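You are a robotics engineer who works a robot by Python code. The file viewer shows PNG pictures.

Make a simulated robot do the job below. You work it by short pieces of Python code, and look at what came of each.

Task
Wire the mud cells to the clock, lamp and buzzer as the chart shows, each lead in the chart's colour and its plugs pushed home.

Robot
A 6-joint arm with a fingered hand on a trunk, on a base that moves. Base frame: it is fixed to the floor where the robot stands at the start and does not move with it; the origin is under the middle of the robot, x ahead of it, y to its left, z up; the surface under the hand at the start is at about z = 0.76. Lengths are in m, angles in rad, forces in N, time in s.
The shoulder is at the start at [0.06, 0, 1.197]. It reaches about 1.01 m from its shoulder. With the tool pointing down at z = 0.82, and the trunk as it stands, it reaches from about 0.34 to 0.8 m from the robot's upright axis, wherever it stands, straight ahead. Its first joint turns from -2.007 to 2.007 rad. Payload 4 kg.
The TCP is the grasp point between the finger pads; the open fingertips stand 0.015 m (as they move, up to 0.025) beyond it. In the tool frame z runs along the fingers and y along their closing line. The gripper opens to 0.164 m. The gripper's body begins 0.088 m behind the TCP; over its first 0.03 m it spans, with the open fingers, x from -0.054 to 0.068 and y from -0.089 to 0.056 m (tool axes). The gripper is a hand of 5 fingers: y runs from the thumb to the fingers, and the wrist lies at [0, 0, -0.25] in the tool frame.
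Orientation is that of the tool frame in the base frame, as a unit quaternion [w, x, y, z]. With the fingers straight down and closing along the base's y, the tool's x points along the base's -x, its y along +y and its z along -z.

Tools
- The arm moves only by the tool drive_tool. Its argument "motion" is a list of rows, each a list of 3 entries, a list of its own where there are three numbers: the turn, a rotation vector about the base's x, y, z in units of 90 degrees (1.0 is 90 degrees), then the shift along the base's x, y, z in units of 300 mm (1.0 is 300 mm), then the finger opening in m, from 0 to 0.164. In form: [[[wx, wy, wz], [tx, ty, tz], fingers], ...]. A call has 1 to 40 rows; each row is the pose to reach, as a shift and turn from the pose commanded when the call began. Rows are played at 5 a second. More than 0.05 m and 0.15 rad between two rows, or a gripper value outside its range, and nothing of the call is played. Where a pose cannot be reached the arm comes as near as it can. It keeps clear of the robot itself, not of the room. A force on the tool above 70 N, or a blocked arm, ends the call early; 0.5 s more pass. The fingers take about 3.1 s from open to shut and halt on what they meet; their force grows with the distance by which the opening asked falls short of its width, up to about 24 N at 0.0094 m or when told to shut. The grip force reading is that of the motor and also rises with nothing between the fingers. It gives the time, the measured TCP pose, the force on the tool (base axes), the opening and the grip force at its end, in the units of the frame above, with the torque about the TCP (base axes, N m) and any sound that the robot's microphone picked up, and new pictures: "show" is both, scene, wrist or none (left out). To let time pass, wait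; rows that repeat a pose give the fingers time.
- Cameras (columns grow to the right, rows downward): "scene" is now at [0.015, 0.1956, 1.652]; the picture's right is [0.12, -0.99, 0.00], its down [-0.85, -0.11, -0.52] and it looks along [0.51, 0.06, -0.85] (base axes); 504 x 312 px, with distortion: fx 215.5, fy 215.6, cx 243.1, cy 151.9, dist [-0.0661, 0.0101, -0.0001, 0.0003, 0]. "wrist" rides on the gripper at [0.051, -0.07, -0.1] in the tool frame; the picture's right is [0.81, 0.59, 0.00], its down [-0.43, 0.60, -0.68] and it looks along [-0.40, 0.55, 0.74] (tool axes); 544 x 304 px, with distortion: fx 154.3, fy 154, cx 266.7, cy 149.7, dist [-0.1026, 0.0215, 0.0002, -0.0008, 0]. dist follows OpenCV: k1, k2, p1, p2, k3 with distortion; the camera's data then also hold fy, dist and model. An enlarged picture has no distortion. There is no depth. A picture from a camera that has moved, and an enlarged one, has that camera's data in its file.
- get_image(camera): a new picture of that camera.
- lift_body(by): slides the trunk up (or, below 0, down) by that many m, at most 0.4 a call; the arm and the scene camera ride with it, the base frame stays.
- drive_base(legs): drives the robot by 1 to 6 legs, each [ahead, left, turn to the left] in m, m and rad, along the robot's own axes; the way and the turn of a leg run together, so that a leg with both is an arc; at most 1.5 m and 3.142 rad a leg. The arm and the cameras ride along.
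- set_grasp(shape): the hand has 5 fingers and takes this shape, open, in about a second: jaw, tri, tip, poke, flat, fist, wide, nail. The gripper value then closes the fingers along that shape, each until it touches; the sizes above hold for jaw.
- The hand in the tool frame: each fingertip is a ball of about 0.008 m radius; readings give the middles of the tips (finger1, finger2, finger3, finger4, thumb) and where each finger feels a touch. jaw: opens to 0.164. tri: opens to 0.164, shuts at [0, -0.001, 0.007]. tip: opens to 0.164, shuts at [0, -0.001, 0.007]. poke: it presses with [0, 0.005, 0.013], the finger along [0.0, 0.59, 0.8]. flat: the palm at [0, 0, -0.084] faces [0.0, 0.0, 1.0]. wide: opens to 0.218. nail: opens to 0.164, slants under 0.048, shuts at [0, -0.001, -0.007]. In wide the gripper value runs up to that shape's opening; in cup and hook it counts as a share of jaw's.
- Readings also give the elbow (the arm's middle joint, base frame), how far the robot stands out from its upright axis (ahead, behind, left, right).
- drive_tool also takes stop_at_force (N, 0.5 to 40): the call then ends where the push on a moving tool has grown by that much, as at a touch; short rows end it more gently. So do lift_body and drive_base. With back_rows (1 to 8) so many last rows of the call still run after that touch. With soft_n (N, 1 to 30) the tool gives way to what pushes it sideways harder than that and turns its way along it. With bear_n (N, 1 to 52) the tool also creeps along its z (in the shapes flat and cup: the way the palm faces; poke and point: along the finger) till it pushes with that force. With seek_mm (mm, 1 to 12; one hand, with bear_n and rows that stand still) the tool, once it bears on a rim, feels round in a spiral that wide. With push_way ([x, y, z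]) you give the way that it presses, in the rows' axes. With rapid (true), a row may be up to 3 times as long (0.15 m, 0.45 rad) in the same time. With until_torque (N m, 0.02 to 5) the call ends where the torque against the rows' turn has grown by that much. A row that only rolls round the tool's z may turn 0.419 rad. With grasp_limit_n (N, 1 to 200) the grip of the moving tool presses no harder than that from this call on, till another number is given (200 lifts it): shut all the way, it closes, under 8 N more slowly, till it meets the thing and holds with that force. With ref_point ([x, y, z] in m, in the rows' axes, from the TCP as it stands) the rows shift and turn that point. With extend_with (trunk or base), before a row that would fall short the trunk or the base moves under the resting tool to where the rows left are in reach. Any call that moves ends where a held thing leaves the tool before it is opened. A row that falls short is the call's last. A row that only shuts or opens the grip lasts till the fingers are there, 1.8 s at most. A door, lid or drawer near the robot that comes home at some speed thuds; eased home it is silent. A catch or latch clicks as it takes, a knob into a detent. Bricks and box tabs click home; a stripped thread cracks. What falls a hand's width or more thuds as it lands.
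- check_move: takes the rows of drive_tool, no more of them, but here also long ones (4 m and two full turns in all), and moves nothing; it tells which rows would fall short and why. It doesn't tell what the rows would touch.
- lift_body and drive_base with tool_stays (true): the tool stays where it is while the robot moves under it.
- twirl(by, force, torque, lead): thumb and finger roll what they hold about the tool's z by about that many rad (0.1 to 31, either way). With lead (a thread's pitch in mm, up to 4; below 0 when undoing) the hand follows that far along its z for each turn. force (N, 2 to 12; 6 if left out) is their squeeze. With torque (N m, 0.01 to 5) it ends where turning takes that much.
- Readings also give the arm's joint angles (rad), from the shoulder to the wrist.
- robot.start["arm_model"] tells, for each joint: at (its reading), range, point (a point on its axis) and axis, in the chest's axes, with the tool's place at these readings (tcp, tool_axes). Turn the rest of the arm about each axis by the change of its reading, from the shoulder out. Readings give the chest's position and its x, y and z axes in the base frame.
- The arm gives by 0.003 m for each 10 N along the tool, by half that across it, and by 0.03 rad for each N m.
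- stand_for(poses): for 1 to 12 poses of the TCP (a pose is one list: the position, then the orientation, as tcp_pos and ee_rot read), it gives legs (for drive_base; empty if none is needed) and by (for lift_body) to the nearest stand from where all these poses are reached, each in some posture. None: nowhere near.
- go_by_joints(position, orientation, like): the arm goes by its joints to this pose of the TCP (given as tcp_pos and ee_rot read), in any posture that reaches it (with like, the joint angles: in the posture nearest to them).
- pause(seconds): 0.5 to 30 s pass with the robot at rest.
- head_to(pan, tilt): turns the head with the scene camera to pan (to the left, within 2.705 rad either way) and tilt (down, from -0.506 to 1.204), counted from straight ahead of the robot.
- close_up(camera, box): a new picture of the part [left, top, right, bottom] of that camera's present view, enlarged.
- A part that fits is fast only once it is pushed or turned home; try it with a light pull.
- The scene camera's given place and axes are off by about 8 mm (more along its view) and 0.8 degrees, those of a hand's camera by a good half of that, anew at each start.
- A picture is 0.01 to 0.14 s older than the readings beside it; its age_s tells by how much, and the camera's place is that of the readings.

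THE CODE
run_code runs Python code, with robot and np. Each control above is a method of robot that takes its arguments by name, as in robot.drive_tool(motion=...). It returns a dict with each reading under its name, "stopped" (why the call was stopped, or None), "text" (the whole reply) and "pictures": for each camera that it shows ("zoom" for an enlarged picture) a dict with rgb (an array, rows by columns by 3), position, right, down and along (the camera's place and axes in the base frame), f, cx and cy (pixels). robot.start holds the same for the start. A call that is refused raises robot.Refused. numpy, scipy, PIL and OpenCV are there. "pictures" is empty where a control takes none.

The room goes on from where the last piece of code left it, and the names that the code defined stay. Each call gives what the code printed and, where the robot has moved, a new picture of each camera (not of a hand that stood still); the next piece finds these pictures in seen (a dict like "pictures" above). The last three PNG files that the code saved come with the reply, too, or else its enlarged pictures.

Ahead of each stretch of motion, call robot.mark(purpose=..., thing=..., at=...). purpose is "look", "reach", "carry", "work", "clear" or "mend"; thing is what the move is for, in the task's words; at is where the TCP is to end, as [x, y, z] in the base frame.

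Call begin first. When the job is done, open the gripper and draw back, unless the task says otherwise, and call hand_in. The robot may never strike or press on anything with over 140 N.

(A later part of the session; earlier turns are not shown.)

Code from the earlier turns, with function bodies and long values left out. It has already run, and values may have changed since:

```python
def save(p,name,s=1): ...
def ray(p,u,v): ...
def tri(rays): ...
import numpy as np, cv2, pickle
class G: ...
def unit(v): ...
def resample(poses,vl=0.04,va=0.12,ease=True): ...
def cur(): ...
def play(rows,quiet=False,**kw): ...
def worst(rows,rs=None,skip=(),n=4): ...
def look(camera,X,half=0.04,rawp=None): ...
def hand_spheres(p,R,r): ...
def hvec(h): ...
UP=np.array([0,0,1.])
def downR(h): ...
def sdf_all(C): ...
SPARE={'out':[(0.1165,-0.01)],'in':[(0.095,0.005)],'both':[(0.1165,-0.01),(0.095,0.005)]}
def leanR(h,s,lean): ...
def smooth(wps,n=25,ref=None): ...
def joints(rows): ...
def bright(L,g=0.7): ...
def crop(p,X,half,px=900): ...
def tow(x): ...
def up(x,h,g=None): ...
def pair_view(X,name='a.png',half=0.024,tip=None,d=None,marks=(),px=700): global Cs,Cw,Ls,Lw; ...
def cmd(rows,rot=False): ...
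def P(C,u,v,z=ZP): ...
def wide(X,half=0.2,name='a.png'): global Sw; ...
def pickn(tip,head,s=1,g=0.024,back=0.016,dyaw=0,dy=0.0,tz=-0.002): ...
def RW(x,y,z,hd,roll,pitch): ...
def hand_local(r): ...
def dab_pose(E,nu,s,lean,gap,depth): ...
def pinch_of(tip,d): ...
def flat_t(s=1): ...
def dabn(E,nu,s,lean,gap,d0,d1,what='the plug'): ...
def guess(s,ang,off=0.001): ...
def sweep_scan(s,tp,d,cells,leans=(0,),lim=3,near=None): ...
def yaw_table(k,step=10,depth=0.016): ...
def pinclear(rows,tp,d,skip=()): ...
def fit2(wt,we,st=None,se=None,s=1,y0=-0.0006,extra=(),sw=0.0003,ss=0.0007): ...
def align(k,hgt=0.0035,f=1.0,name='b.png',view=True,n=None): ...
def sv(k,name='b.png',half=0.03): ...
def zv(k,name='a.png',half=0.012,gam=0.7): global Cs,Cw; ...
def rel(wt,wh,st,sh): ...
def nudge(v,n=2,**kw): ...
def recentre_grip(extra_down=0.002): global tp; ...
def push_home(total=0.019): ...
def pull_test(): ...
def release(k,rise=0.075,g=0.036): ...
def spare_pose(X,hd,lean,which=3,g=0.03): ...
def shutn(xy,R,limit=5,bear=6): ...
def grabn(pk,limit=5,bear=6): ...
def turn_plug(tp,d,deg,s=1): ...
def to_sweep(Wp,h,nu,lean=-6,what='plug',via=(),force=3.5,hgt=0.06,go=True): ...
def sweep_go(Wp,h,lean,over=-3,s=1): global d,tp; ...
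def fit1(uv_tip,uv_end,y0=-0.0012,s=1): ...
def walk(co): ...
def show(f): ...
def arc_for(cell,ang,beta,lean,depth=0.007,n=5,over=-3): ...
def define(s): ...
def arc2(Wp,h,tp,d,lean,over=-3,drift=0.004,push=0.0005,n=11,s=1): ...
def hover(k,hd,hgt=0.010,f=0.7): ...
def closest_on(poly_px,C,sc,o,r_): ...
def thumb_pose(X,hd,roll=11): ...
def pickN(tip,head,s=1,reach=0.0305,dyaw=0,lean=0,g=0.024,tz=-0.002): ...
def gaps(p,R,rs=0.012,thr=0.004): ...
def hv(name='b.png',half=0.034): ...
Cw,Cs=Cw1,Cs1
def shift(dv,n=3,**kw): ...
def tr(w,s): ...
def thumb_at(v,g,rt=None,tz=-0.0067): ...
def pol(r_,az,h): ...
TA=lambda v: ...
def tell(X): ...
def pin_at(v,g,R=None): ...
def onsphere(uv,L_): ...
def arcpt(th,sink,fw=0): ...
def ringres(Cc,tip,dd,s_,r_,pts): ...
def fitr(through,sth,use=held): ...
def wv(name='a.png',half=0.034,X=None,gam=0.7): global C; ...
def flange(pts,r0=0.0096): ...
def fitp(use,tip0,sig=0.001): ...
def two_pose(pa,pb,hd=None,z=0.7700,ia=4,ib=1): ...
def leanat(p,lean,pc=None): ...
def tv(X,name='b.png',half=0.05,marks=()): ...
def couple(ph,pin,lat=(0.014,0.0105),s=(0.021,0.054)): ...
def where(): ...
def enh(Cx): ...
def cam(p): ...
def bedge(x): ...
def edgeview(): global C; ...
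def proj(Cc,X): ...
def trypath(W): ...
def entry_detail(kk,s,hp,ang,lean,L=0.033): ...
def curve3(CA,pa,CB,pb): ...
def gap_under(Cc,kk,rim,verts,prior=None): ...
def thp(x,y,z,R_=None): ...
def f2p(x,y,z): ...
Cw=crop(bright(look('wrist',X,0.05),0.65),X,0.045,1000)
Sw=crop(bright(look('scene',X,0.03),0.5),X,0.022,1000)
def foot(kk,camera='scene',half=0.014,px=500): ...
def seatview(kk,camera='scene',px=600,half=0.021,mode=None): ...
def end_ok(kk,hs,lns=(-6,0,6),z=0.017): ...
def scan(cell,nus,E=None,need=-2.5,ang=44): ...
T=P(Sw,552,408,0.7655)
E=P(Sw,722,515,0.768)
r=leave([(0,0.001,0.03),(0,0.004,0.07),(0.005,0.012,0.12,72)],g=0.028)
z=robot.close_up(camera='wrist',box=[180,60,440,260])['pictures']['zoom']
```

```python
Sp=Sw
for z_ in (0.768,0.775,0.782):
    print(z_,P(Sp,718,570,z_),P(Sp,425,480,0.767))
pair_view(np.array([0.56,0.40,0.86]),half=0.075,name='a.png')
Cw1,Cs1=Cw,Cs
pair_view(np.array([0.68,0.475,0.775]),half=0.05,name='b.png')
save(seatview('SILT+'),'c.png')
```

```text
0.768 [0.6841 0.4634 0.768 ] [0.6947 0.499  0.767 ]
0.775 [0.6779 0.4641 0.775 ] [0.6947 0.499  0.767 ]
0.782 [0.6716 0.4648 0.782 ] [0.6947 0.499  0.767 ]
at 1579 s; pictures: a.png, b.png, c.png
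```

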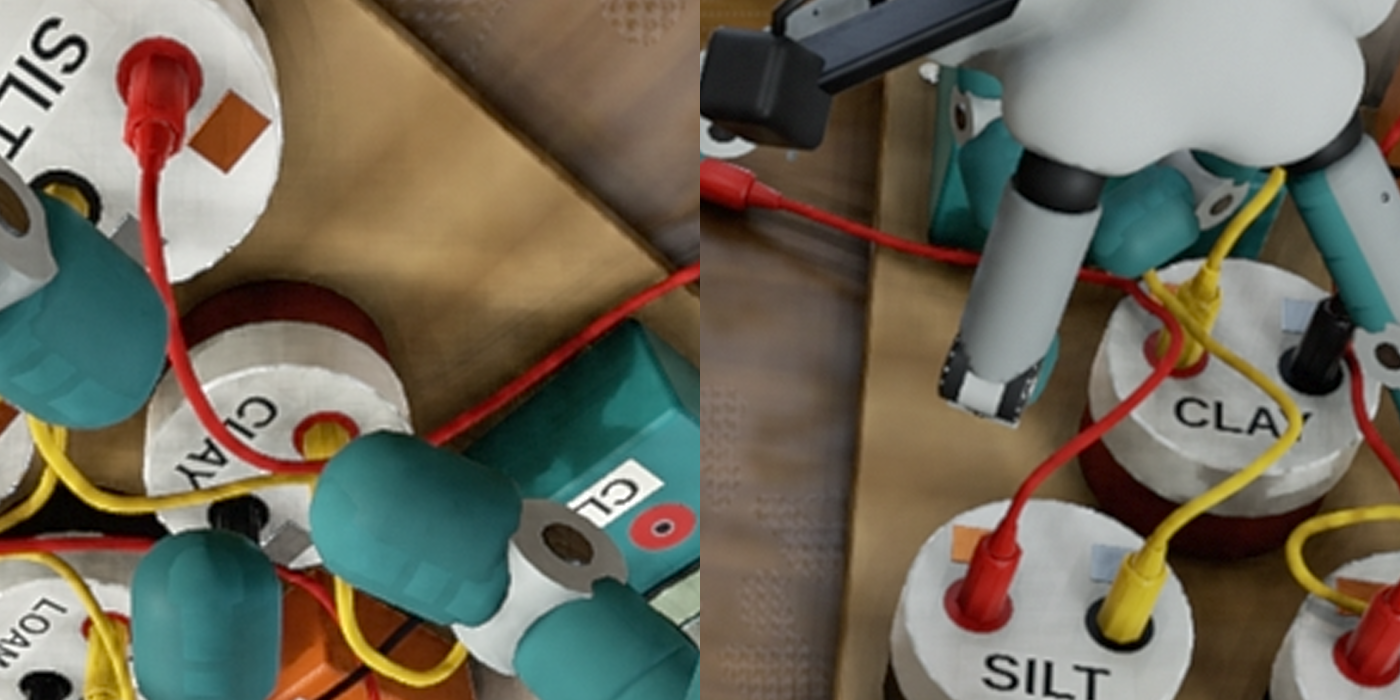

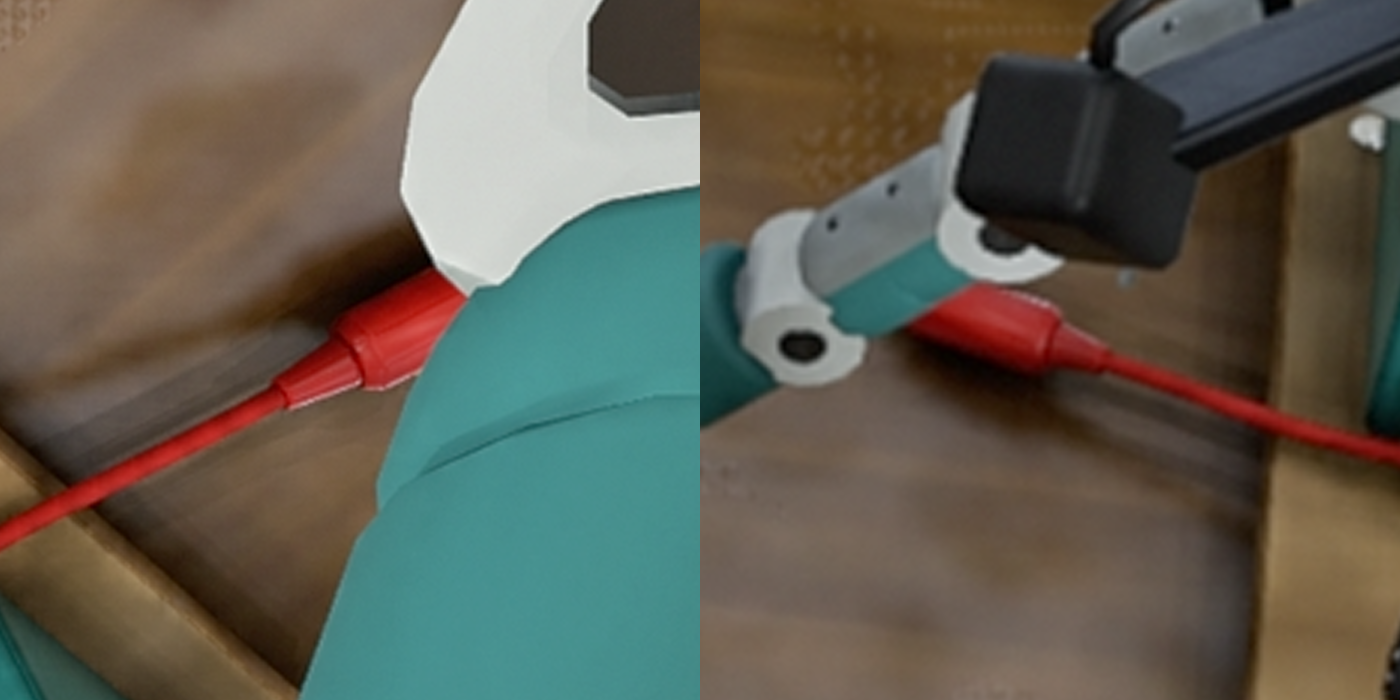

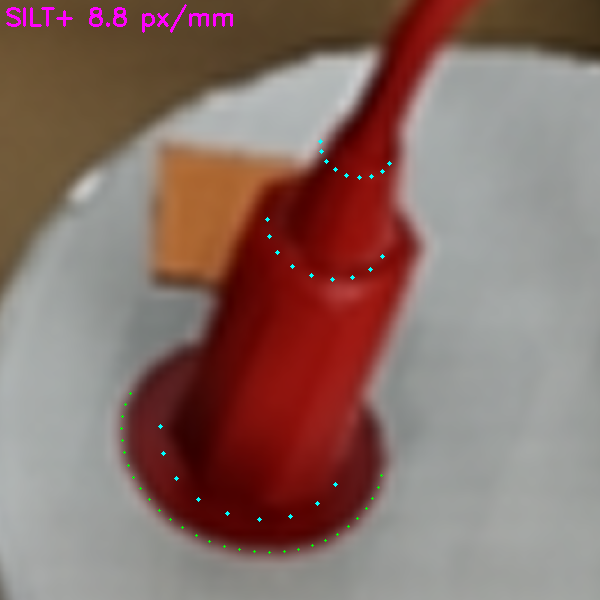

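```python
show(tri)
print(tri(Cw,(280,395),Cs,(410,360)) if False else '')
def tri2(Ca,pa,Cb,pb):
    o1,d1=ray(Ca,*pa); o2,d2=ray(Cb,*pb)
    d1=unit(d1); d2=unit(d2)
    A=np.array([d1,-d2]).T
    t=np.linalg.lstsq(A,o2-o1,rcond=None)[0]
    a=o1+t[0]*d1; b=o2+t[1]*d2
    return (a+b)/2,np.linalg.norm(a-b)
print(tri2(Cw,(280,395),Cs,(410,360)))
print(tri2(Cw,(345,365),Cs,(350,345)))
for z_ in (0.768,0.775,0.782):
    print(z_,P(Cw,280,395,z_),P(Cs,410,360,z_))
print('cord')
for pw,ps in [((0,535),(600,432)),]:
    print(tri2(Cw,pw,Cs,ps))
print(G.ow)
```

```text
def tri (rays) : A=np.zeros((3, 3)); b=np.zeros(3); L90: for rays; U=it; o=U0; d=U1; M=(np.eye(3)-np.outer(d,d)); A=(A+=M); b=(b+=(M@o)); >L90; L210: X=np.linalg.solve(A,b); L292: for []; U=it; o=U0; d=U1; append np.linalg.norm(np.cross((X-o),d)); >L292; L412: d=rays; o=X; return (?,?); d=?; o=?


(array([0.6712, 0.4654, 0.7837]), np.float64(0.0005529793352268385))
(array([0.6898, 0.4733, 0.7651]), np.float64(0.0017610841277283548))
0.768 [0.6839 0.4641 0.768 ] [0.6853 0.4635 0.768 ]
0.775 [0.6782 0.4648 0.775 ] [0.679  0.4643 0.775 ]
0.782 [0.6726 0.4655 0.782 ] [0.6728 0.465  0.782 ]
cord
(array([0.638 , 0.4345, 0.8088]), np.float64(0.002127699267939475))
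[0.     0.0002 0.    ]
at 1579 s; pictures: none, as the robot has not moved
```

```python
print(G.tips.round(4), G.tz)
head=63.; bb=np.array([0.6947,0.499,0.767]); tip=bb+hvec(head)*0.017; tip[2]=0.765
print(tip)
G.spare='out'
for dy in (0,-8,-14,-20,-26):
  for ln in (0,3):
    pk=pickN(tip.copy(),head,s=1,reach=0.031,dyaw=dy,lean=ln,g=0.026,tz=G.tz)
    pk=up(pk,0.003)
    G.spare='out'; a=gaps(pk[0],pk[1],rs=0.021,thr=0.008)
    G.spare='in'; b=gaps(pk[0],pk[1],rs=0.012,thr=0.008)
    print(dy,ln,pk[0].round(4),'| out',a,'| in',b)
G.spare='now'
show(hand_spheres); show(shutn); show(leanR); show(leanat)
```

```text
[[ 0.1128 -0.0375 -0.0115]
 [ 0.0132  0.0178 -0.007 ]
 [-0.0133  0.0179 -0.0066]
 [-0.1128 -0.036  -0.011 ]
 [ 0.0006 -0.0219 -0.0068]] -0.0078
[0.7024 0.5141 0.765 ]
0 0 [0.6894 0.486  0.7642] | out table/spare0 5.2,table/tip1 3.0,table/tip2 3.0,table/spare3 5.2,table/tip4 3.0,CLOCK/fin2 5.4,board/spare3 -8.3 | in table/spare0 -6.8,table/fin1 7.8,table/tip1 3.0,table/fin2 7.8,table/tip2 3.0,table/spare3 -6.8,table/fin4 7.8,table/tip4 3.0,board/spare3 -20.3
0 3 [0.6892 0.4856 0.7642] | out table/spare0 -0.6,table/fin1 7.0,table/tip1 2.4,table/tip2 3.6,table/tip4 3.0,CLOCK/fin2 7.0,board/spare3 -2.5 | in table/spare0 -11.8,table/fin1 6.8,table/tip1 2.6,table/tip2 3.4,table/spare3 -1.8,table/fin4 7.8,table/tip4 3.0,board/spare3 -15.3
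-8 0 [0.6893 0.4858 0.7642] | out table/spare0 5.2,table/tip1 3.0,table/tip2 3.0,table/spare3 5.2,table/tip4 3.0,CLOCK/fin2 1.8,board/fin2 6.5,board/spare3 -8.3 | in table/spare0 -6.8,table/fin1 7.8,table/tip1 3.0,table/fin2 7.8,table/tip2 3.0,table/spare3 -6.8,table/fin4 7.8,table/tip4 3.0,CLOCK/fin2 6.9,board/spare3 -20.2
-8 3 [0.6891 0.4855 0.7642] | out table/spare0 -0.6,table/fin1 7.0,table/tip1 2.4,table/tip2 3.6,table/tip4 3.0,CLOCK/fin2 3.2,board/fin2 7.8,board/spare3 -2.5 | in table/spare0 -11.8,table/fin1 6.8,table/tip1 2.6,table/tip2 3.4,table/spare3 -1.8,table/fin4 7.8,table/tip4 3.0,board/spare3 -15.3
-14 0 [0.6892 0.4857 0.7642] | out table/spare0 5.2,table/tip1 3.0,table/tip2 3.0,table/spare3 5.2,table/tip4 3.0,CLOCK/fin2 -0.2,board/fin2 5.4,board/spare3 -8.3 | in table/spare0 -6.8,table/fin1 7.8,table/tip1 3.0,table/fin2 7.8,table/tip2 3.0,table/spare3 -6.8,table/fin4 7.8,table/tip4 3.0,CLOCK/fin2 5.0,board/spare3 -11.7
-14 3 [0.689  0.4854 0.7642] | out table/spare0 -0.6,table/fin1 7.0,table/tip1 2.4,table/tip2 3.6,table/tip4 3.0,CLOCK/fin2 1.1,board/fin2 6.7,board/spare3 -2.5 | in table/spare0 -11.8,table/fin1 6.8,table/tip1 2.6,table/tip2 3.4,table/spare3 -1.8,table/fin4 7.8,table/tip4 3.0,CLOCK/fin2 6.3,board/spare3 -12.0
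-20 0 [0.6892 0.4856 0.7642] | out table/spare0 5.2,table/tip1 3.0,table/tip2 3.0,table/spare3 5.2,table/tip4 3.0,CLOCK/fin2 -1.6,board/fin2 4.7,board/spare3 -8.3 | in table/spare0 -6.8,table/fin1 7.8,table/tip1 3.0,table/fin2 7.8,table/tip2 3.0,table/spare3 -6.8,table/fin4 7.8,table/tip4 3.0,CLOCK/fin2 3.8,board/spare3 -2.7
-20 3 [0.6889 0.4854 0.7642] | out table/spare0 -0.6,table/fin1 7.0,table/tip1 2.4,table/tip2 3.6,table/tip4 3.0,CLOCK/fin2 -0.4,board/fin2 6.0,board/spare3 -2.5 | in table/spare0 -11.8,table/fin1 6.8,table/tip1 2.6,table/tip2 3.4,table/spare3 -1.8,table/fin4 7.8,table/tip4 3.0,CLOCK/fin2 4.9,board/spare3 -3.0
-26 0 [0.6891 0.4856 0.7642] | out table/spare0 5.2,table/tip1 3.0,table/tip2 3.0,table/spare3 5.2,table/tip4 3.0,CLOCK/fin2 -2.4,board/fin2 4.3,board/spare3 1.3 | in table/spare0 -6.8,table/fin1 7.8,table/tip1 3.0,table/fin2 7.8,table/tip2 3.0,table/spare3 -6.8,table/fin4 7.8,table/tip4 3.0,CLOCK/fin2 3.1,board/spare3 6.9
-26 3 [0.6887 0.4853 0.7642] | out table/spare0 -0.6,table/fin1 7.0,table/tip1 2.4,table/tip2 3.6,table/tip4 3.0,CLOCK/fin2 -1.3,board/fin2 5.6,board/spare3 3.1 | in table/spare0 -11.8,table/fin1 6.8,table/tip1 2.6,table/tip2 3.4,table/spare3 -1.8,table/fin4 7.8,table/tip4 3.0,CLOCK/fin2 4.1,board/spare3 6.6
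def hand_spheres (p, R, r) : U=hand_local(r); C=U0; Rr=U1; L=U2; return ((np.asarray(p)+R.apply(C)),Rr,L)

def shutn (xy, R, limit=5, bear=6, hs=(0.001, 0.0025, 0.006, 0.014)) : G.cpos=np.r_[(xy,G.p[2])]; G.cRt=R; r=play([(G.cpos,R,G.cg),(G.cpos,R,0.0),(G.cpos,R,0.0)],grasp_limit_n=limit,bear_n=bear,quiet=True); G.cpos=np.r_[(xy,(G.p[2]-0.0015))]; G.cRt=R; print('   shut',r['clock'],'gap',r['finger_gap'],r['finger_force'],'z',tow(G.tips)[(slice(None,None),2)],r.get('touch'),r.get('mean force')); a=cur(); L620: for []; h_=it; append up(a,h_); >L620; L652: h_=hs; r=?(play,quiet=True); if_true r.get('touch')>L726; r.get('touch'); L726: t=([None]*5); MAKE_FUNCTION; SET_FUNCTION_ATTRIBUTE; if_false <code>((1, 2, 4)())>L830; <code>((1, 2, 4)()); if_false (0.0095<r['finger_gap'])>L826; (0.0095<r['finger_gap']); >L830; L826: (t); L830: good=(r['finger_gap']<0.0155); L886: for []; i=it; append t[i]; >L886; L906: i=(1, 2, 4); if_false good>L944; all(print,'   eased',r['clock'],'gap',r['finger_gap'],'force',r['finger_force'],'GOOD'); return good; L944: ?(?,?,?,?,?,?,?,'DOUBTFUL'); return good; h_=?

def leanR (h, s, lean) : if_false (s(>)0)>L190; return (Rot.from_rotvec((np.cross(UP,hvec(h))*np.radians(lean)))*downR(h)); L190: return (?*?((h+180)))

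def leanat (p, lean, pc=None) : if_not_none pc>L84; >L86; L84: L86: pc=pc; R=(Rot.from_rotvec((np.cross(UP,hvec(headof(p[1])))*np.radians(lean)))*p[1]); return (((p[0]+p[1].apply(pc))-R.apply(pc)),R,p[2])
at 1579 s; pictures: none, as the robot has not moved
```

```python
G.s=1
Cw_old=Cw; Lw_old=bright(look('wrist',np.array([0.64,0.43,0.80]),0.09),0.7); Cw_old2=crop(Lw_old,np.array([0.64,0.43,0.80]),0.08,900)
hv=(np.array([0.689,0.488,0.795]),downR(48),0.026)
W=[cur(),(np.array([0.58,0.46,0.955]),downR(62),0.026),(np.array([0.675,0.492,0.92]),downR(50),0.026),up(hv,0.05),hv]
pp=resample(smooth(W),vl=0.03,va=0.13)
G.spare='out'; j=joints(pp); w=worst(pp,rs=0.021); G.spare='now'
print(len(pp),j['err'],j['step'],j['j6'],w)
if j['err']<0.002 and w[0][0]>3:
    robot.mark(purpose='reach',thing='free plug of the red lead',at=[0.689,0.486,0.765])
    r=play(pp)
    tv(np.array([0.689,0.486,0.770]),half=0.045)
    save(Cw_old2['rgb'],'a.png')
    Cn=crop(bright(look('wrist',np.array([0.64,0.43,0.80]),0.09),0.7),np.array([0.64,0.43,0.80]),0.08,900); save(Cn['rgb'],'c.png')
```

```text
12 0.0 [0.02, 0.09, 0.1, 0.0, 0.05, 0.08] (np.float64(0.92), np.float64(1.1)) [(8.9, 'CLOCK', 'fin2', 11), (22.5, 'board', 'spare3', 11), (33.8, 'table', 'tip1', 11), (45.2, 'CLAY', 'spare3', 10)]
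1581.8  tcp [0.6904, 0.4892, 0.7947] F [-0.5, 0.0, -0.3] gap 0.0256 0.1 touch None  j [-0.23, 0.81, 1.41, -0.0, 0.91, 0.96]
    off target mm [ 1.4  1.2 -0.3] deg [ 0.04 -0.36  0.16]
at 1582 s; pictures: scene, wrist, b.png, a.png, c.png
```

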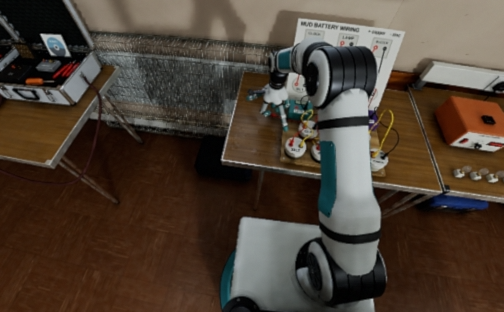

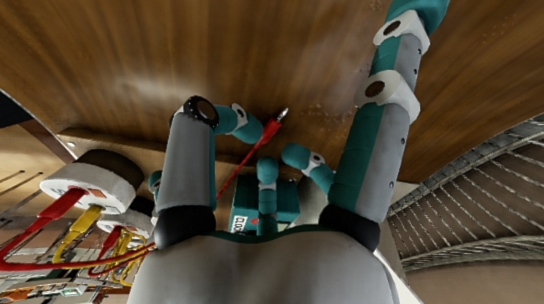

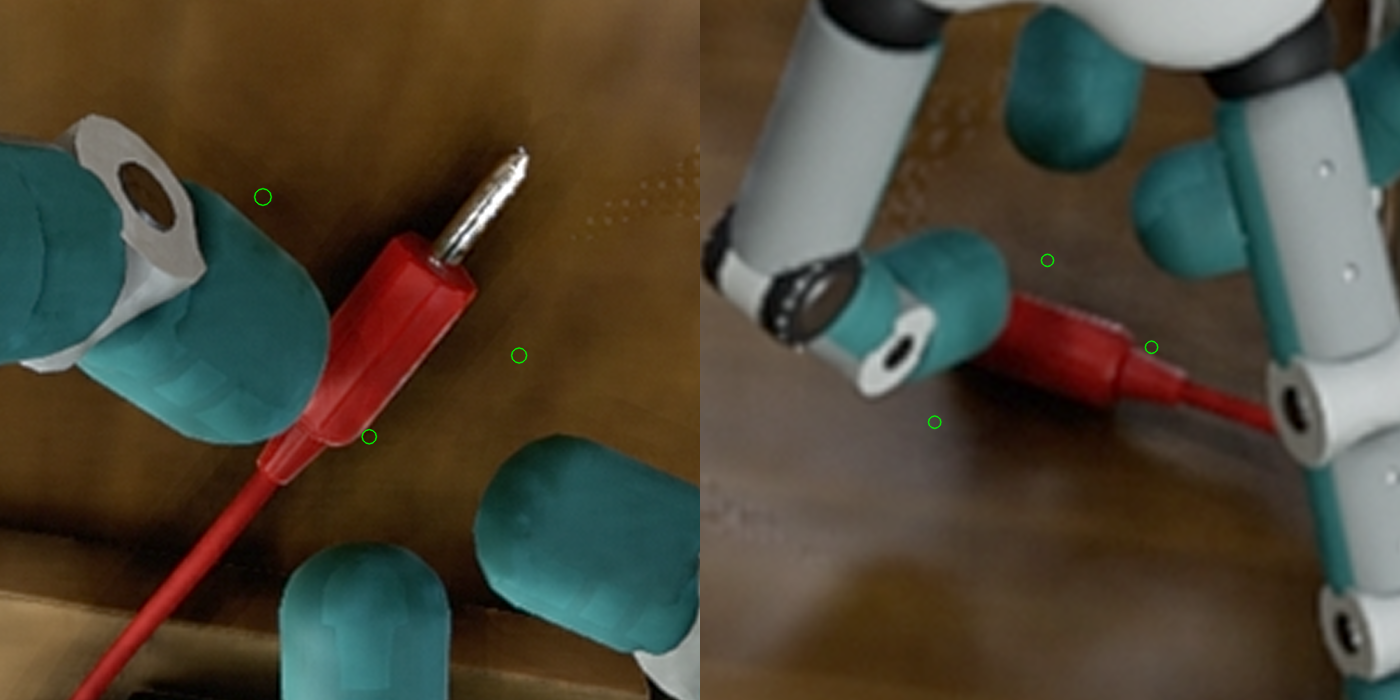

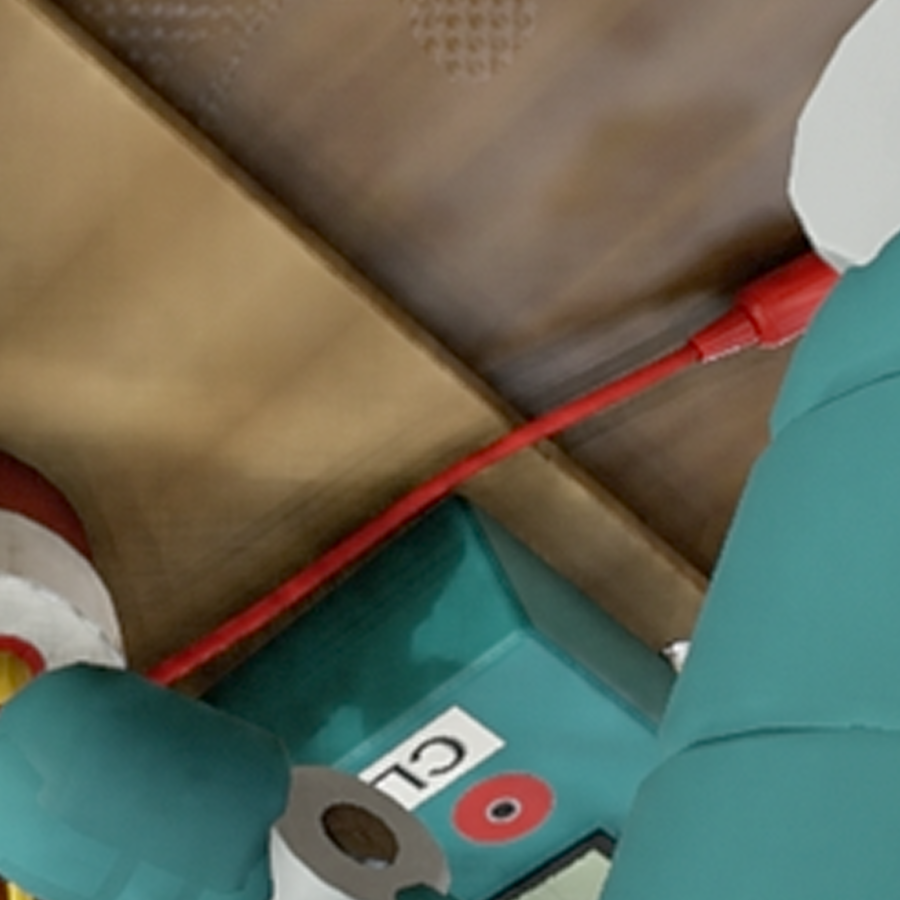

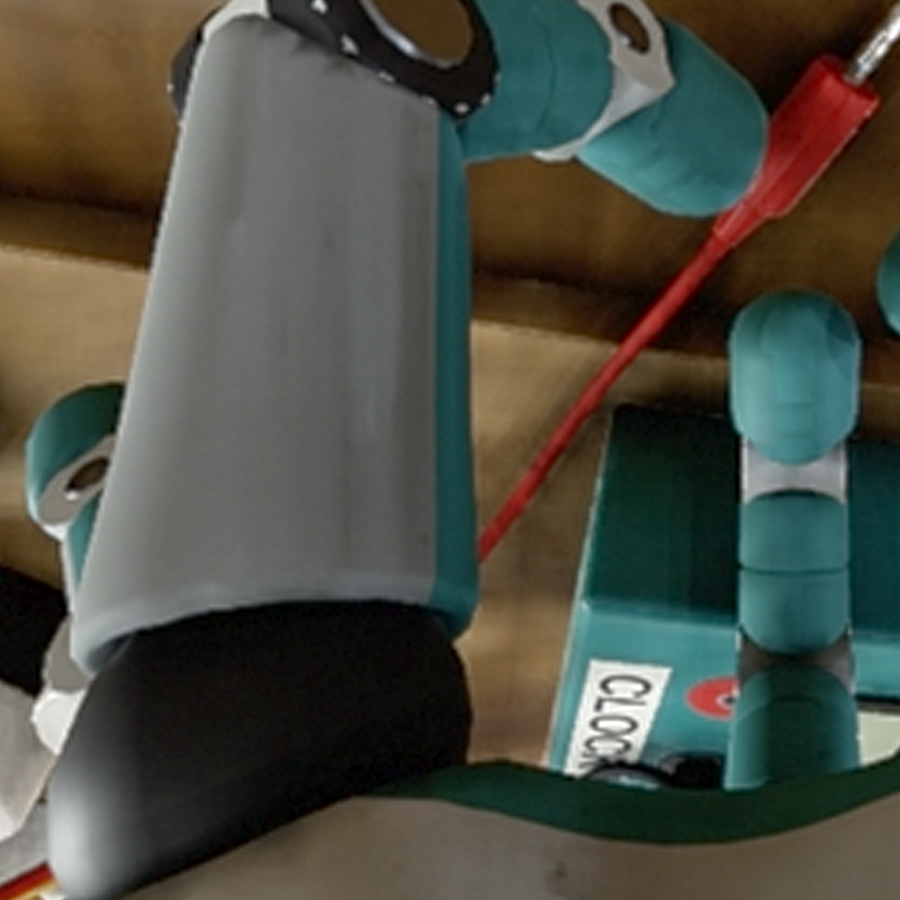

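```python
print('end',tri2(Cw,(272,474),Cs,(483,390)),tri2(Cw,(272,474),Cw_old2,(697,352)))
print('tip',P(Cw,523,150,0.7617),P(Cw,523,150,0.764))
C=Cw
rg={'bot':[(394,236),(476,290)],'sh':[(357,438)],'be':[(258,463),(289,484)]}
Tw,Dw=fitL(rg,(523,150),(272,474),se=(483,390),th0=18,hd0=63)
# cord: intersect planes of the two wrist views
def cordpts(Ca,pa,Cb,pb):
    out=[]
    pb=np.array(pb,float)
    dense=np.concatenate([np.linspace(pb[i],pb[i+1],30) for i in range(len(pb)-1)])
    for p in pa:
        res=[tri2(Ca,p,Cb,q) for q in dense]
        i=int(np.argmin([r_[1] for r_ in res])); out.append(res[i])
        print(p,res[i][0].round(4),round(res[i][1]*1000,1))
    return np.array([o[0] for o in out])
cp=cordpts(Cn,[(720,243),(650,327),(580,415),(530,485),(482,553)],Cw_old2,[(697,352),(600,400),(520,438),(440,487),(330,563),(240,623),(155,680)])
```

```text
end (array([0.6823, 0.4644, 0.7714]), np.float64(0.00041301756260167836)) (array([0.6822, 0.4642, 0.771 ]), np.float64(0.0007322366900533947))
tip [0.7047 0.5133 0.7617] [0.7041 0.5144 0.764 ]
[0.6998 0.5214 0.7799] slant 64.6 head 6.1 [-0.9 -0.   4.5  0.3  4.7  0.9 -1.3  0.8 18.2 -7.9 -2.3  1.3 33.7 37.5 31.3]
Traceback (most recent call last):
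  File "code926", line 5, in <module>
    Tw,Dw=fitL(rg,(523,150),(272,474),se=(483,390),th0=18,hd0=63)
          ~~~~^^^^^^^^^^^^^^^^^^^^^^^^^^^^^^^^^^^^^^^^^^^^^^^^^^^
ValueError: all the input array dimensions except for the concatenation axis must match exactly, but along dimension 0, the array at index 0 has size 700 and the array at index 1 has size 900
at 1582 s; pictures: none, as the robot has not moved
```

```python
Tw=np.array([0.7047,0.5133,0.7619]); Ew=np.array([0.6822,0.4643,0.7712]); Dw=unit(Tw-Ew)
def plugdist(X):
    # distance of points to the lying plug surface
    s_=np.linspace(0,0.075,76); rad=np.where(s_<0.0175,0.002,np.where(s_<0.044,0.0058,np.where(s_<0.0553,0.0035,0.0016)))
    A=Tw-np.outer(s_,Dw)
    return (np.linalg.norm(X[:,None,:]-A[None],axis=2)-rad[None]).min(1)
def cordpts(Ca,pa,Cb,pb):
    out=[]
    pb=np.array(pb,float)
    dense=np.concatenate([np.linspace(pb[i],pb[i+1],30) for i in range(len(pb)-1)])
    for p in pa:
        res=[tri2(Ca,p,Cb,q) for q in dense]
        i=int(np.argmin([r_[1] for r_ in res])); out.append(res[i])
        print(p,res[i][0].round(4),round(res[i][1]*1000,1))
    return np.array([o[0] for o in out])
cp=cordpts(Cn,[(720,243),(650,327),(580,415),(530,485),(482,553)],Cw_old2,[(697,352),(600,400),(520,438),(440,487),(330,563),(240,623),(155,680)])
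print('clock corners', tri2(Cn,(612,405),Cw_old2,(465,495)), tri2(Cn,(580,600),Cw_old2,(527,628)))
G.spare='out'
res=[]
for H in (30,34,38,42):
  for g in (0.022,0.026,0.030):
    for lat in (0,0.002,0.004,0.006):
      for reach in (0.027,0.030):
        R=downR(H); c=Tw-Dw*reach+hvec(H+90)*lat; c[2]=0.769
        p=c-R.apply([0,-0.0012,G.tz])
        rs=g/2+0.008
        Cc,Rr,L=hand_spheres(p,R,rs); D=sdf_all(Cc); L=np.array(L)
        dp=plugdist(Cc)-Rr
        cl=(D['CLOCK']-Rr).min(); bo=(D['board']-Rr).min()
        res.append((min(cl,bo,dp.min()),H,g,lat,reach,cl,bo,dp.min(),L[dp.argmin()]))
G.spare='now'
res.sort(reverse=True)
for x in res[:14]: print([round(v*1000,1) if isinstance(v,float) else v for v in x])
show(hand_local)
```

```text
(720, 243) [0.6819 0.4614 0.7696] 0.0
(650, 327) [0.6716 0.439  0.7723] 0.0
(580, 415) [0.6603 0.4173 0.7793] 0.0
(530, 485) [0.652  0.4018 0.787 ] 0.1
(482, 553) [0.6437 0.385  0.7942] 0.0
clock corners (array([0.6666, 0.4196, 0.7778]), np.float64(0.0006719070043489946)) (array([0.6666, 0.4184, 0.8194]), np.float64(0.0002025103075789267))
[np.float64(-2.5), 38, 30.0, 0, 27.0, np.float64(-1.0), np.float64(2.2), np.float64(-2.5), np.str_('tip2')]
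[np.float64(-2.8), 38, 26.0, 0, 30.0, np.float64(-2.2), np.float64(-0.6), np.float64(-2.8), np.str_('tip2')]
[np.float64(-3.1), 38, 30.0, 2.0, 30.0, np.float64(-2.2), np.float64(1.0), np.float64(-3.1), np.str_('tip2')]
[np.float64(-3.5), 34, 30.0, 0, 27.0, np.float64(-1.2), np.float64(3.0), np.float64(-3.5), np.str_('tip2')]
[np.float64(-3.5), 34, 26.0, 0, 30.0, np.float64(-2.4), np.float64(2.1), np.float64(-3.5), np.str_('tip2')]
[np.float64(-3.7), 38, 30.0, 0, 30.0, np.float64(-3.7), np.float64(-0.6), np.float64(-1.1), np.str_('tip2')]
[np.float64(-3.7), 42, 30.0, 2.0, 27.0, np.float64(1.0), np.float64(-3.7), np.float64(-3.4), np.str_('tip2')]
[np.float64(-3.8), 30, 30.0, 0, 30.0, np.float64(-3.8), np.float64(1.0), np.float64(-3.8), np.str_('tip2')]
[np.float64(-3.9), 34, 30.0, 0, 30.0, np.float64(-3.9), np.float64(1.0), np.float64(-2.4), np.str_('tip2')]
[np.float64(-3.9), 38, 26.0, 0, 27.0, np.float64(0.5), np.float64(2.2), np.float64(-3.9), np.str_('tip2')]
[np.float64(-4.1), 34, 30.0, 2.0, 30.0, np.float64(-2.3), np.float64(2.1), np.float64(-4.1), np.str_('tip2')]
[np.float64(-4.4), 38, 22.0, 0, 30.0, np.float64(-0.7), np.float64(-0.6), np.float64(-4.4), np.str_('tip2')]
[np.float64(-4.4), 30, 30.0, 0, 27.0, np.float64(-1.1), np.float64(3.0), np.float64(-4.4), np.str_('tip2')]
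[np.float64(-4.5), 38, 30.0, 2.0, 27.0, np.float64(0.6), np.float64(3.7), np.float64(-4.5), np.str_('tip2')]
def hand_local (r) : key=(round(float(r),3),G.spare,G.tz); if_false (key in _H)>L144; return _H[key]; L144: C=[]; Rr=[]; L=[]; L186: for enumerate(AZ); U=it; i=U0; a=U1; sp=(i in (0, 3)); if_false sp>L314; L278: for []; s=it; append finger2d(*s,**); >L278; L304: s=SPARE[G.spare]; >L398; L314: L398: L400: for [finger2d(max((key[0]-0.001),0.013),G.tz)]; J=it; L428: for enumerate(((6, 0.01), (4, 0.009), (3, 0.0085))); U=it; j=U0; U=U1; n=U0; rad=U1; L502: for np.linspace(0,1,(n+1))[1:]; s=it; c=(J[j]+((J[(j+1)]-J[j])*s)); C.append([(c[0]*np.cos(a)),(c[0]*np.sin(a)),c[1]]); Rr.append(rad); if_false sp>L772; >L802; L772: if_false (j(==)2)>L794; >L802; L794: L802: ('tip%d'%i)(('fin%d'%i)); >L502; L816: ('spare%d'%i); >L428; L824: L.append; >L400; L832: >L186; L842: L850: for ((-0.1, 0.04, 0.018), (-0.122, 0.04, 0.018), (-0.16, 0.022, 0.02), (-0.2, 0.025, 0.025), (-0.25, 0.03, 0.03)); U=it; z=U0; rr=U1; sr=U2; L940: for np.linspace(0,(2*np.pi),15,endpoint=False); a=it; C.append([(rr*np.cos(a)),(rr*np.sin(a)),z]); Rr.append(sr); if_false (z(>)-0.13)>L1144; >L1146; L1144: L1146: 'palm'('wrist'); >L940; L1160: L.append; >L850; L1168: C=(C+=[(0.056, -0.077, -0.111),(0.042, -0.058, -0.125)]); Rr=(Rr+=[0.021,0.012]); L=(L+=['cam','cam']); _H[key]=(np.array(C),np.array(Rr),L); return _H[key]; s=~
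at 1582 s; pictures: none, as the robot has not moved
```

```python
G.spare='out'
def ppose(H,g,lat,reach,z=0.7695):
    R=downR(H); c=Tw-Dw*reach+hvec(H+90)*lat; c[2]=z
    return (c-R.apply([0,-0.0012,G.tz]),R,g)
def pclear(pz):
    Cc,Rr,L=hand_spheres(pz[0],pz[1],pz[2]/2+0.0093); D=sdf_all(Cc); L=np.array(L)
    dp=plugdist(Cc)-Rr
    return [round(float(v)*1000,1) for v in ((D['CLOCK']-Rr).min(),(D['board']-Rr).min(),dp[L=='tip1'].min(),dp[L=='tip2'].min(),dp[L=='tip4'].min())]
res=[]
for H in (36,39,42,45,48):
  for g in (0.018,0.022,0.026):
    for lat in (-0.006,-0.004,-0.002,0,0.002):
      for reach in (0.016,0.019,0.022,0.025):
        c=pclear(ppose(H,g,lat,reach)); res.append((min(c),H,g,lat,reach,c))
res.sort(reverse=True)
for rc in (0.016,0.019,0.022,0.025):
    for x in [y for y in res if y[4]==rc][:4]: print(x)
G.spare='now'
```

```text
(1.3, 42, 0.026, -0.004, 0.016, [7.4, 2.0, 11.8, 1.3, 3.0])
(1.2, 39, 0.026, -0.006, 0.016, [5.4, 5.8, 13.3, 1.9, 1.2])
(0.8, 36, 0.026, -0.006, 0.016, [4.9, 8.5, 13.2, 0.8, 1.2])
(0.5, 42, 0.026, -0.006, 0.016, [6.0, 0.5, 13.4, 3.1, 1.1])
(0.1, 39, 0.026, -0.004, 0.019, [4.1, 4.6, 11.5, 0.1, 1.7])
(-0.2, 39, 0.026, -0.006, 0.019, [2.6, 3.1, 13.2, 1.9, -0.2])
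(-0.2, 36, 0.026, -0.006, 0.019, [2.2, 6.1, 13.1, 0.7, -0.2])
(-0.6, 42, 0.026, -0.002, 0.019, [6.1, 0.7, 9.7, -0.6, 3.7])
(0.1, 39, 0.026, -0.004, 0.022, [1.4, 1.9, 11.4, 0.1, 0.9])
(-0.9, 39, 0.026, -0.006, 0.022, [-0.1, 0.4, 13.1, 1.9, -0.9])
(-0.9, 39, 0.022, -0.004, 0.022, [2.9, 1.9, 9.4, -0.8, -0.9])
(-1.0, 36, 0.026, -0.004, 0.022, [1.0, 5.1, 11.4, -1.0, 0.7])
(-1.2, 39, 0.022, -0.004, 0.025, [0.2, -0.9, 9.3, -0.7, -1.2])
(-1.3, 39, 0.026, -0.004, 0.025, [-1.3, -0.9, 11.3, 0.5, 0.6])
(-1.5, 39, 0.026, -0.002, 0.025, [0.2, 0.6, 9.6, -1.5, 2.3])
(-1.7, 36, 0.026, -0.004, 0.025, [-1.7, 3.0, 11.3, -0.4, 0.2])
at 1582 s; pictures: none, as the robot has not moved
```

```python
G.spare='out'
res=[]
for H in (36,38,40,42):
  for g in (0.028,0.030,0.032,0.034):
    for lat in (-0.007,-0.006,-0.005,-0.004,-0.003):
      for reach in (0.014,0.016,0.018):
        c=pclear(ppose(H,g,lat,reach)); res.append((min(c),H,g,lat,reach,c))
res.sort(reverse=True)
for x in res[:8]: print(x)
H=39
D0=ppose(H,0.031,-0.005,0.015)
c1=Tw-Dw*0.017-hvec(H)*0.013+hvec(H+90)*0.003; c1[2]=0.7695
D1=(c1-downR(H).apply([0,-0.0012,G.tz]),downR(H),0.021)
for u in np.linspace(0,1,6):
    lat_u=u**0.7
    dl=D1[0]-D0[0]; al=dl@hvec(H); la=dl@hvec(H+90)
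    pz=(D0[0]+hvec(H)*al*u+hvec(H+90)*la*lat_u,D0[1],D0[2]+(D1[2]-D0[2])*u)
    print(round(u,1),pz[0].round(4),pclear(pz))
for h in (0.03,0.02,0.01,0.005): print(h,pclear(up(D0,h)))
G.spare='now'
print(SPARE); show(cmd); show(play); print(G.p,cur())
```

```text
(4.2, 40, 0.034, -0.006, 0.014, [4.5, 5.9, 17.6, 4.2, 6.0])
(4.1, 40, 0.032, -0.007, 0.014, [4.5, 5.1, 17.4, 4.6, 4.1])
(3.8, 40, 0.034, -0.007, 0.014, [3.8, 5.1, 18.4, 5.1, 5.1])
(3.8, 40, 0.032, -0.006, 0.014, [5.2, 5.9, 16.6, 3.8, 5.1])
(3.8, 38, 0.032, -0.007, 0.014, [4.1, 7.5, 17.3, 3.8, 4.2])
(3.4, 40, 0.032, -0.006, 0.016, [3.4, 4.0, 16.3, 3.7, 4.0])
(3.4, 38, 0.034, -0.007, 0.014, [3.4, 6.8, 18.3, 4.2, 5.2])
(3.3, 42, 0.034, -0.004, 0.014, [6.4, 3.8, 16.1, 3.3, 7.8])
0.0 [0.7024 0.495  0.7617] [4.9, 7.5, 15.6, 2.4, 5.5]
0.2 [0.6987 0.495  0.7617] [5.4, 7.3, 11.1, -1.4, 6.6]
0.4 [0.6955 0.4942 0.7617] [5.2, 6.4, 7.4, -4.5, 7.3]
0.6 [0.6924 0.4933 0.7617] [5.0, 5.4, 4.0, -7.4, 8.2]
0.8 [0.6894 0.4924 0.7617] [4.6, 4.3, 0.7, -10.1, 9.2]
1.0 [0.6865 0.4913 0.7617] [4.2, 3.1, -2.5, -11.8, 10.5]
0.03 [9.5, 23.5, 31.1, 20.5, 25.3]
0.02 [5.1, 15.3, 24.1, 12.2, 16.9]
0.01 [4.9, 9.2, 18.6, 5.6, 9.9]
0.005 [4.9, 7.7, 16.7, 3.4, 7.2]
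{'out': [(0.1165, -0.01)], 'in': [(0.101, 0.002)], 'both': [(0.1175, -0.01), (0.101, 0.002)], 'now': [(0.1005, -0.0015)], 'hard': [(0.094, 0.004)]}
def cmd (rows, rot=False) : e=(G.p-G.cpos); eR=(G.R*G.cRt.inv()).inv(); L208: for []; U=it; p=U0; R=U1; g=U2; if_false rot>L248; >L250; L248: L250: append ((eR*R),R,g); >L208; L260: (p-e); g=~; R=rows; p=?; return ?; g=?; R=?; p=?

def play (rows, quiet=False, **kw) : rows=fixgrip(rows); L68: for range(0,len(rows),40); i=it; part=rows[i:(i+40)]; r=upd(robot.drive_tool(*(),**{'motion',torows(part)}|kw)); G.cg=part[-1][2]; if_true r['stopped']>L250; if_true ('bear_n' in kw)>L250; if_false ('soft_n' in kw)>L382; L250: G.cpos=G.p.copy(); G.cRt=G.R; >L480; L382: G.cpos=part[-1][0].copy(); G.cRt=part[-1][1]; L480: if_true r['stopped']>L504; >L68; L504: >L512; L508: L512: if_true quiet>L854; brief(r); print('    off target mm',np.round(((G.p-part[-1][0])*1000),1),'deg',np.round(np.degrees((G.R*part[-1][1].inv()).as_rotvec()),2)); L854: return r

[0.6904 0.4892 0.7947] (array([0.689, 0.488, 0.795]), Rotation.from_matrix(array([[ 0.6691,  0.7431,  0.    ],
                            [ 0.7431, -0.6691,  0.    ],
                            [ 0.    ,  0.    , -1.    ]])), 0.026)
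at 1582 s; pictures: none, as the robot has not moved
```

```python
H=39.5
D0=ppose(H,0.032,-0.0063,0.0145,z=0.7698)
c1=Tw-Dw*0.017-hvec(H)*0.012+hvec(H+90)*0.0035; c1[2]=0.7698
D1=(c1-downR(H).apply([0,-0.0012,G.tz]),downR(H),0.022)
a=cur()
hv2=(D0[0]+UP*0.028,D0[1],D0[2])
mid_=((a[0]+hv2[0])/2,downR(44),0.029)
rows=[mid_]+cmd([hv2,up(D0,0.018),up(D0,0.010),up(D0,0.004),D0],rot=True)
robot.mark(purpose='reach',thing='free plug of the red lead',at=[float(v) for v in D1[0]])
r=play(rows,stop_at_force=3)
print(tow(G.tips).round(4))
if not r['stopped'] and not r.get('touch'):
    dl=D1[0]-D0[0]; al=dl@hvec(H); la=dl@hvec(H+90)
    rows=[(D0[0]+hvec(H)*al*u+hvec(H+90)*la*u**0.7,D0[1],D0[2]+(D1[2]-D0[2])*u) for u in (0.33,0.66,1.0)]
    r=play(cmd(rows,rot=True),stop_at_force=3)
    print(tow(G.tips).round(4))
tv(np.array([0.688,0.492,0.768]),half=0.045)
```

```text
1583.9  tcp [0.7039, 0.4934, 0.7636] F [-0.4, -0.3, 0.1] gap 0.0305 0.1 touch None  j [-0.23, 0.9, 1.33, -0.0, 0.9, 1.12]
    off target mm [1.8 0.1 1.3] deg [-0.18 -0.44 -0.08]
[[0.7675 0.5939 0.7748]
 [0.7267 0.4878 0.7703]
 [0.7063 0.4699 0.7702]
 [0.5938 0.4499 0.7746]
 [0.6881 0.5123 0.7703]]
1585.1  tcp [0.6873, 0.4931, 0.7613] F [-0.1, 0.4, 0.3] gap 0.0251 2.2 touch None  j [-0.23, 0.86, 1.41, 0.0, 0.86, 1.11]
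    off target mm [2.1 1.  0.6] deg [-0.03 -0.51  0.19]
[[0.75   0.5941 0.7731]
 [0.7065 0.4884 0.7692]
 [0.6885 0.4733 0.7695]
 [0.5777 0.449  0.7709]
 [0.6751 0.5082 0.7691]]
at 1585 s; pictures: scene, wrist, b.png
```

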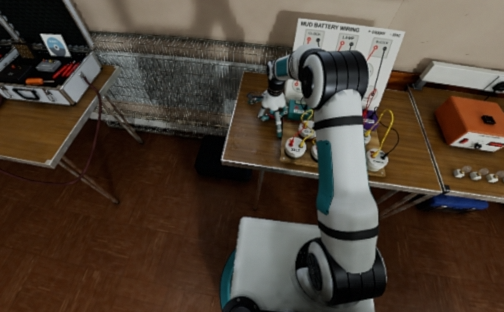

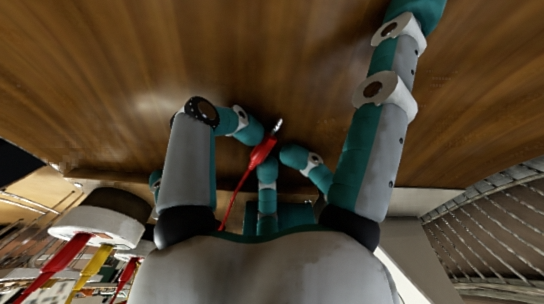

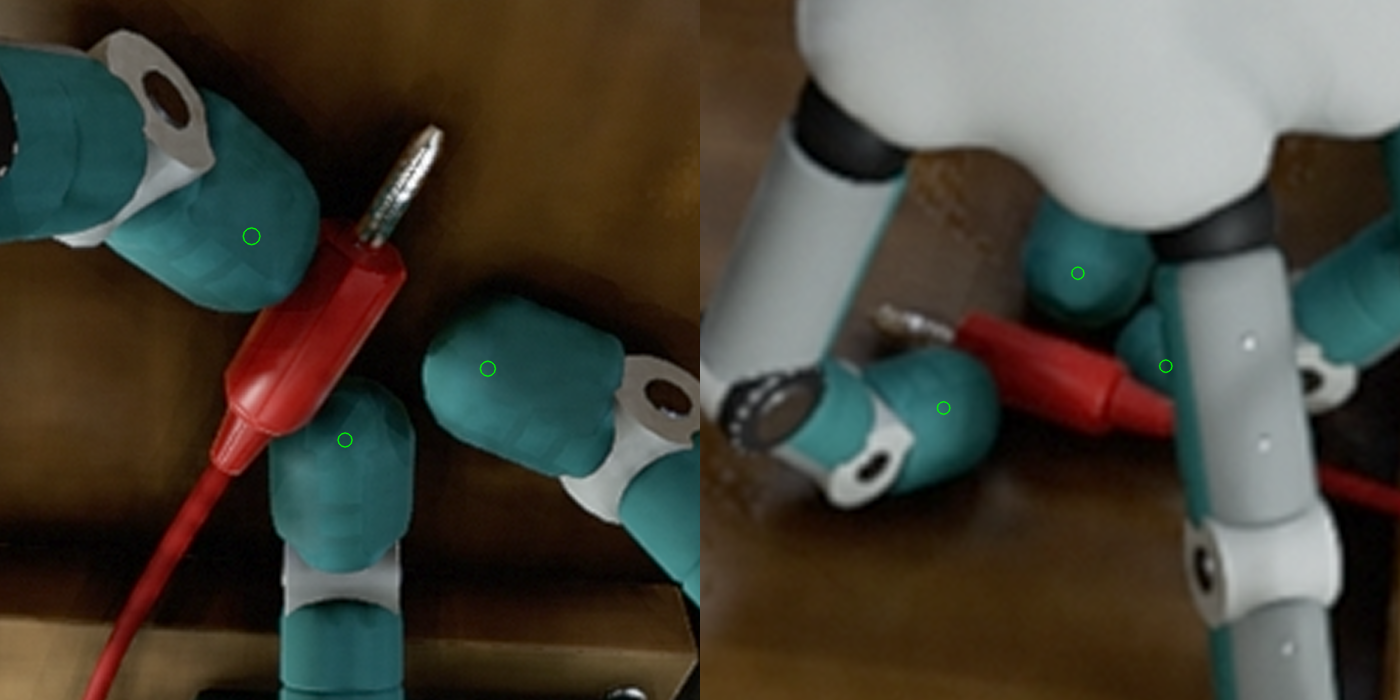

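```python
t_=tri2(Cw,(437,127),Cs,(172,315)); e_=tri2(Cw,(225,468),Cs,(480,420)); print(t_,e_)
T1=P(Cw,437,127,0.7619); print(T1)
u=T1-e_[0]; print(np.linalg.norm(u),np.degrees(np.arctan2(u[1],u[0])),np.degrees(np.arcsin(-u[2]/np.linalg.norm(u))))
print('sh',tri2(Cw,(255,418),Cs,(410,398)))
pc=tow(np.array([0,-0.001,G.tz])); print('pinch',pc,'reach',(T1-pc)@unit(u), G.tips.round(4))
for t in tow(G.tips[[1,2,4]]): print(np.linalg.norm(np.cross(t-T1,unit(u))).round(4), ((T1-t)@unit(u)).round(4))
```

```text
(array([0.6963, 0.5212, 0.7623]), np.float64(0.0012096327618147048)) (array([0.6723, 0.4713, 0.7715]), np.float64(0.0011303125499965338))
[0.696  0.5216 0.7619]
0.0563950351100015 64.85303339461824 9.750665887439029
sh (array([0.6761, 0.4822, 0.7714]), np.float64(2.224175561178417e-05))
pinch [0.6867 0.4938 0.7691] reach 0.029851777475425438 [[ 0.1128 -0.0375 -0.0115]
 [ 0.0118  0.0159 -0.0079]
 [-0.0117  0.016  -0.0082]
 [-0.1124 -0.0362 -0.0098]
 [ 0.0003 -0.0194 -0.0078]]
0.0238 0.0264
0.0138 0.0475
0.0137 0.0219
at 1585 s; pictures: none, as the robot has not moved
```

```python
a=cur()
sh=hvec(65)*0.001+hvec(130)*0.001
robot.mark(purpose='reach',thing='free plug of the red lead',at=[float(v) for v in G.p+sh])
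r=play([(a[0]+sh,a[1],0.0145),(a[0]+sh,a[1],0.0145)],grasp_limit_n=5)
print(G.tips.round(4), tow(G.tips)[:,2].round(4))
tv(np.array([0.686,0.494,0.768]),half=0.045)
```

```text
1586.1  tcp [0.6873, 0.4945, 0.7614] F [0.3, 1.2, 2.1] gap 0.0166 5.2 touch [[0.106, -0.0337, 0.0024], [0.0073, 0.0052, -0.0085], [-0.0067, 0.0046, -0.0089], [-0.1068, -0.0338, 0.0013], [0.0, -0.007, -0.009]]  j [-0.24, 0.86, 1.41, 0.01, 0.86, 1.11]
    off target mm [2.3 0.7 0.7] deg [-0.03 -0.51  0.19]
[[ 0.1048 -0.034  -0.0056]
 [ 0.0083  0.0118 -0.0104]
 [-0.0072  0.0102 -0.009 ]
 [-0.107  -0.035  -0.0057]
 [ 0.0003 -0.014  -0.01  ]] [0.7673 0.7718 0.7704 0.7669 0.7714]
at 1586 s; pictures: scene, wrist, b.png
```

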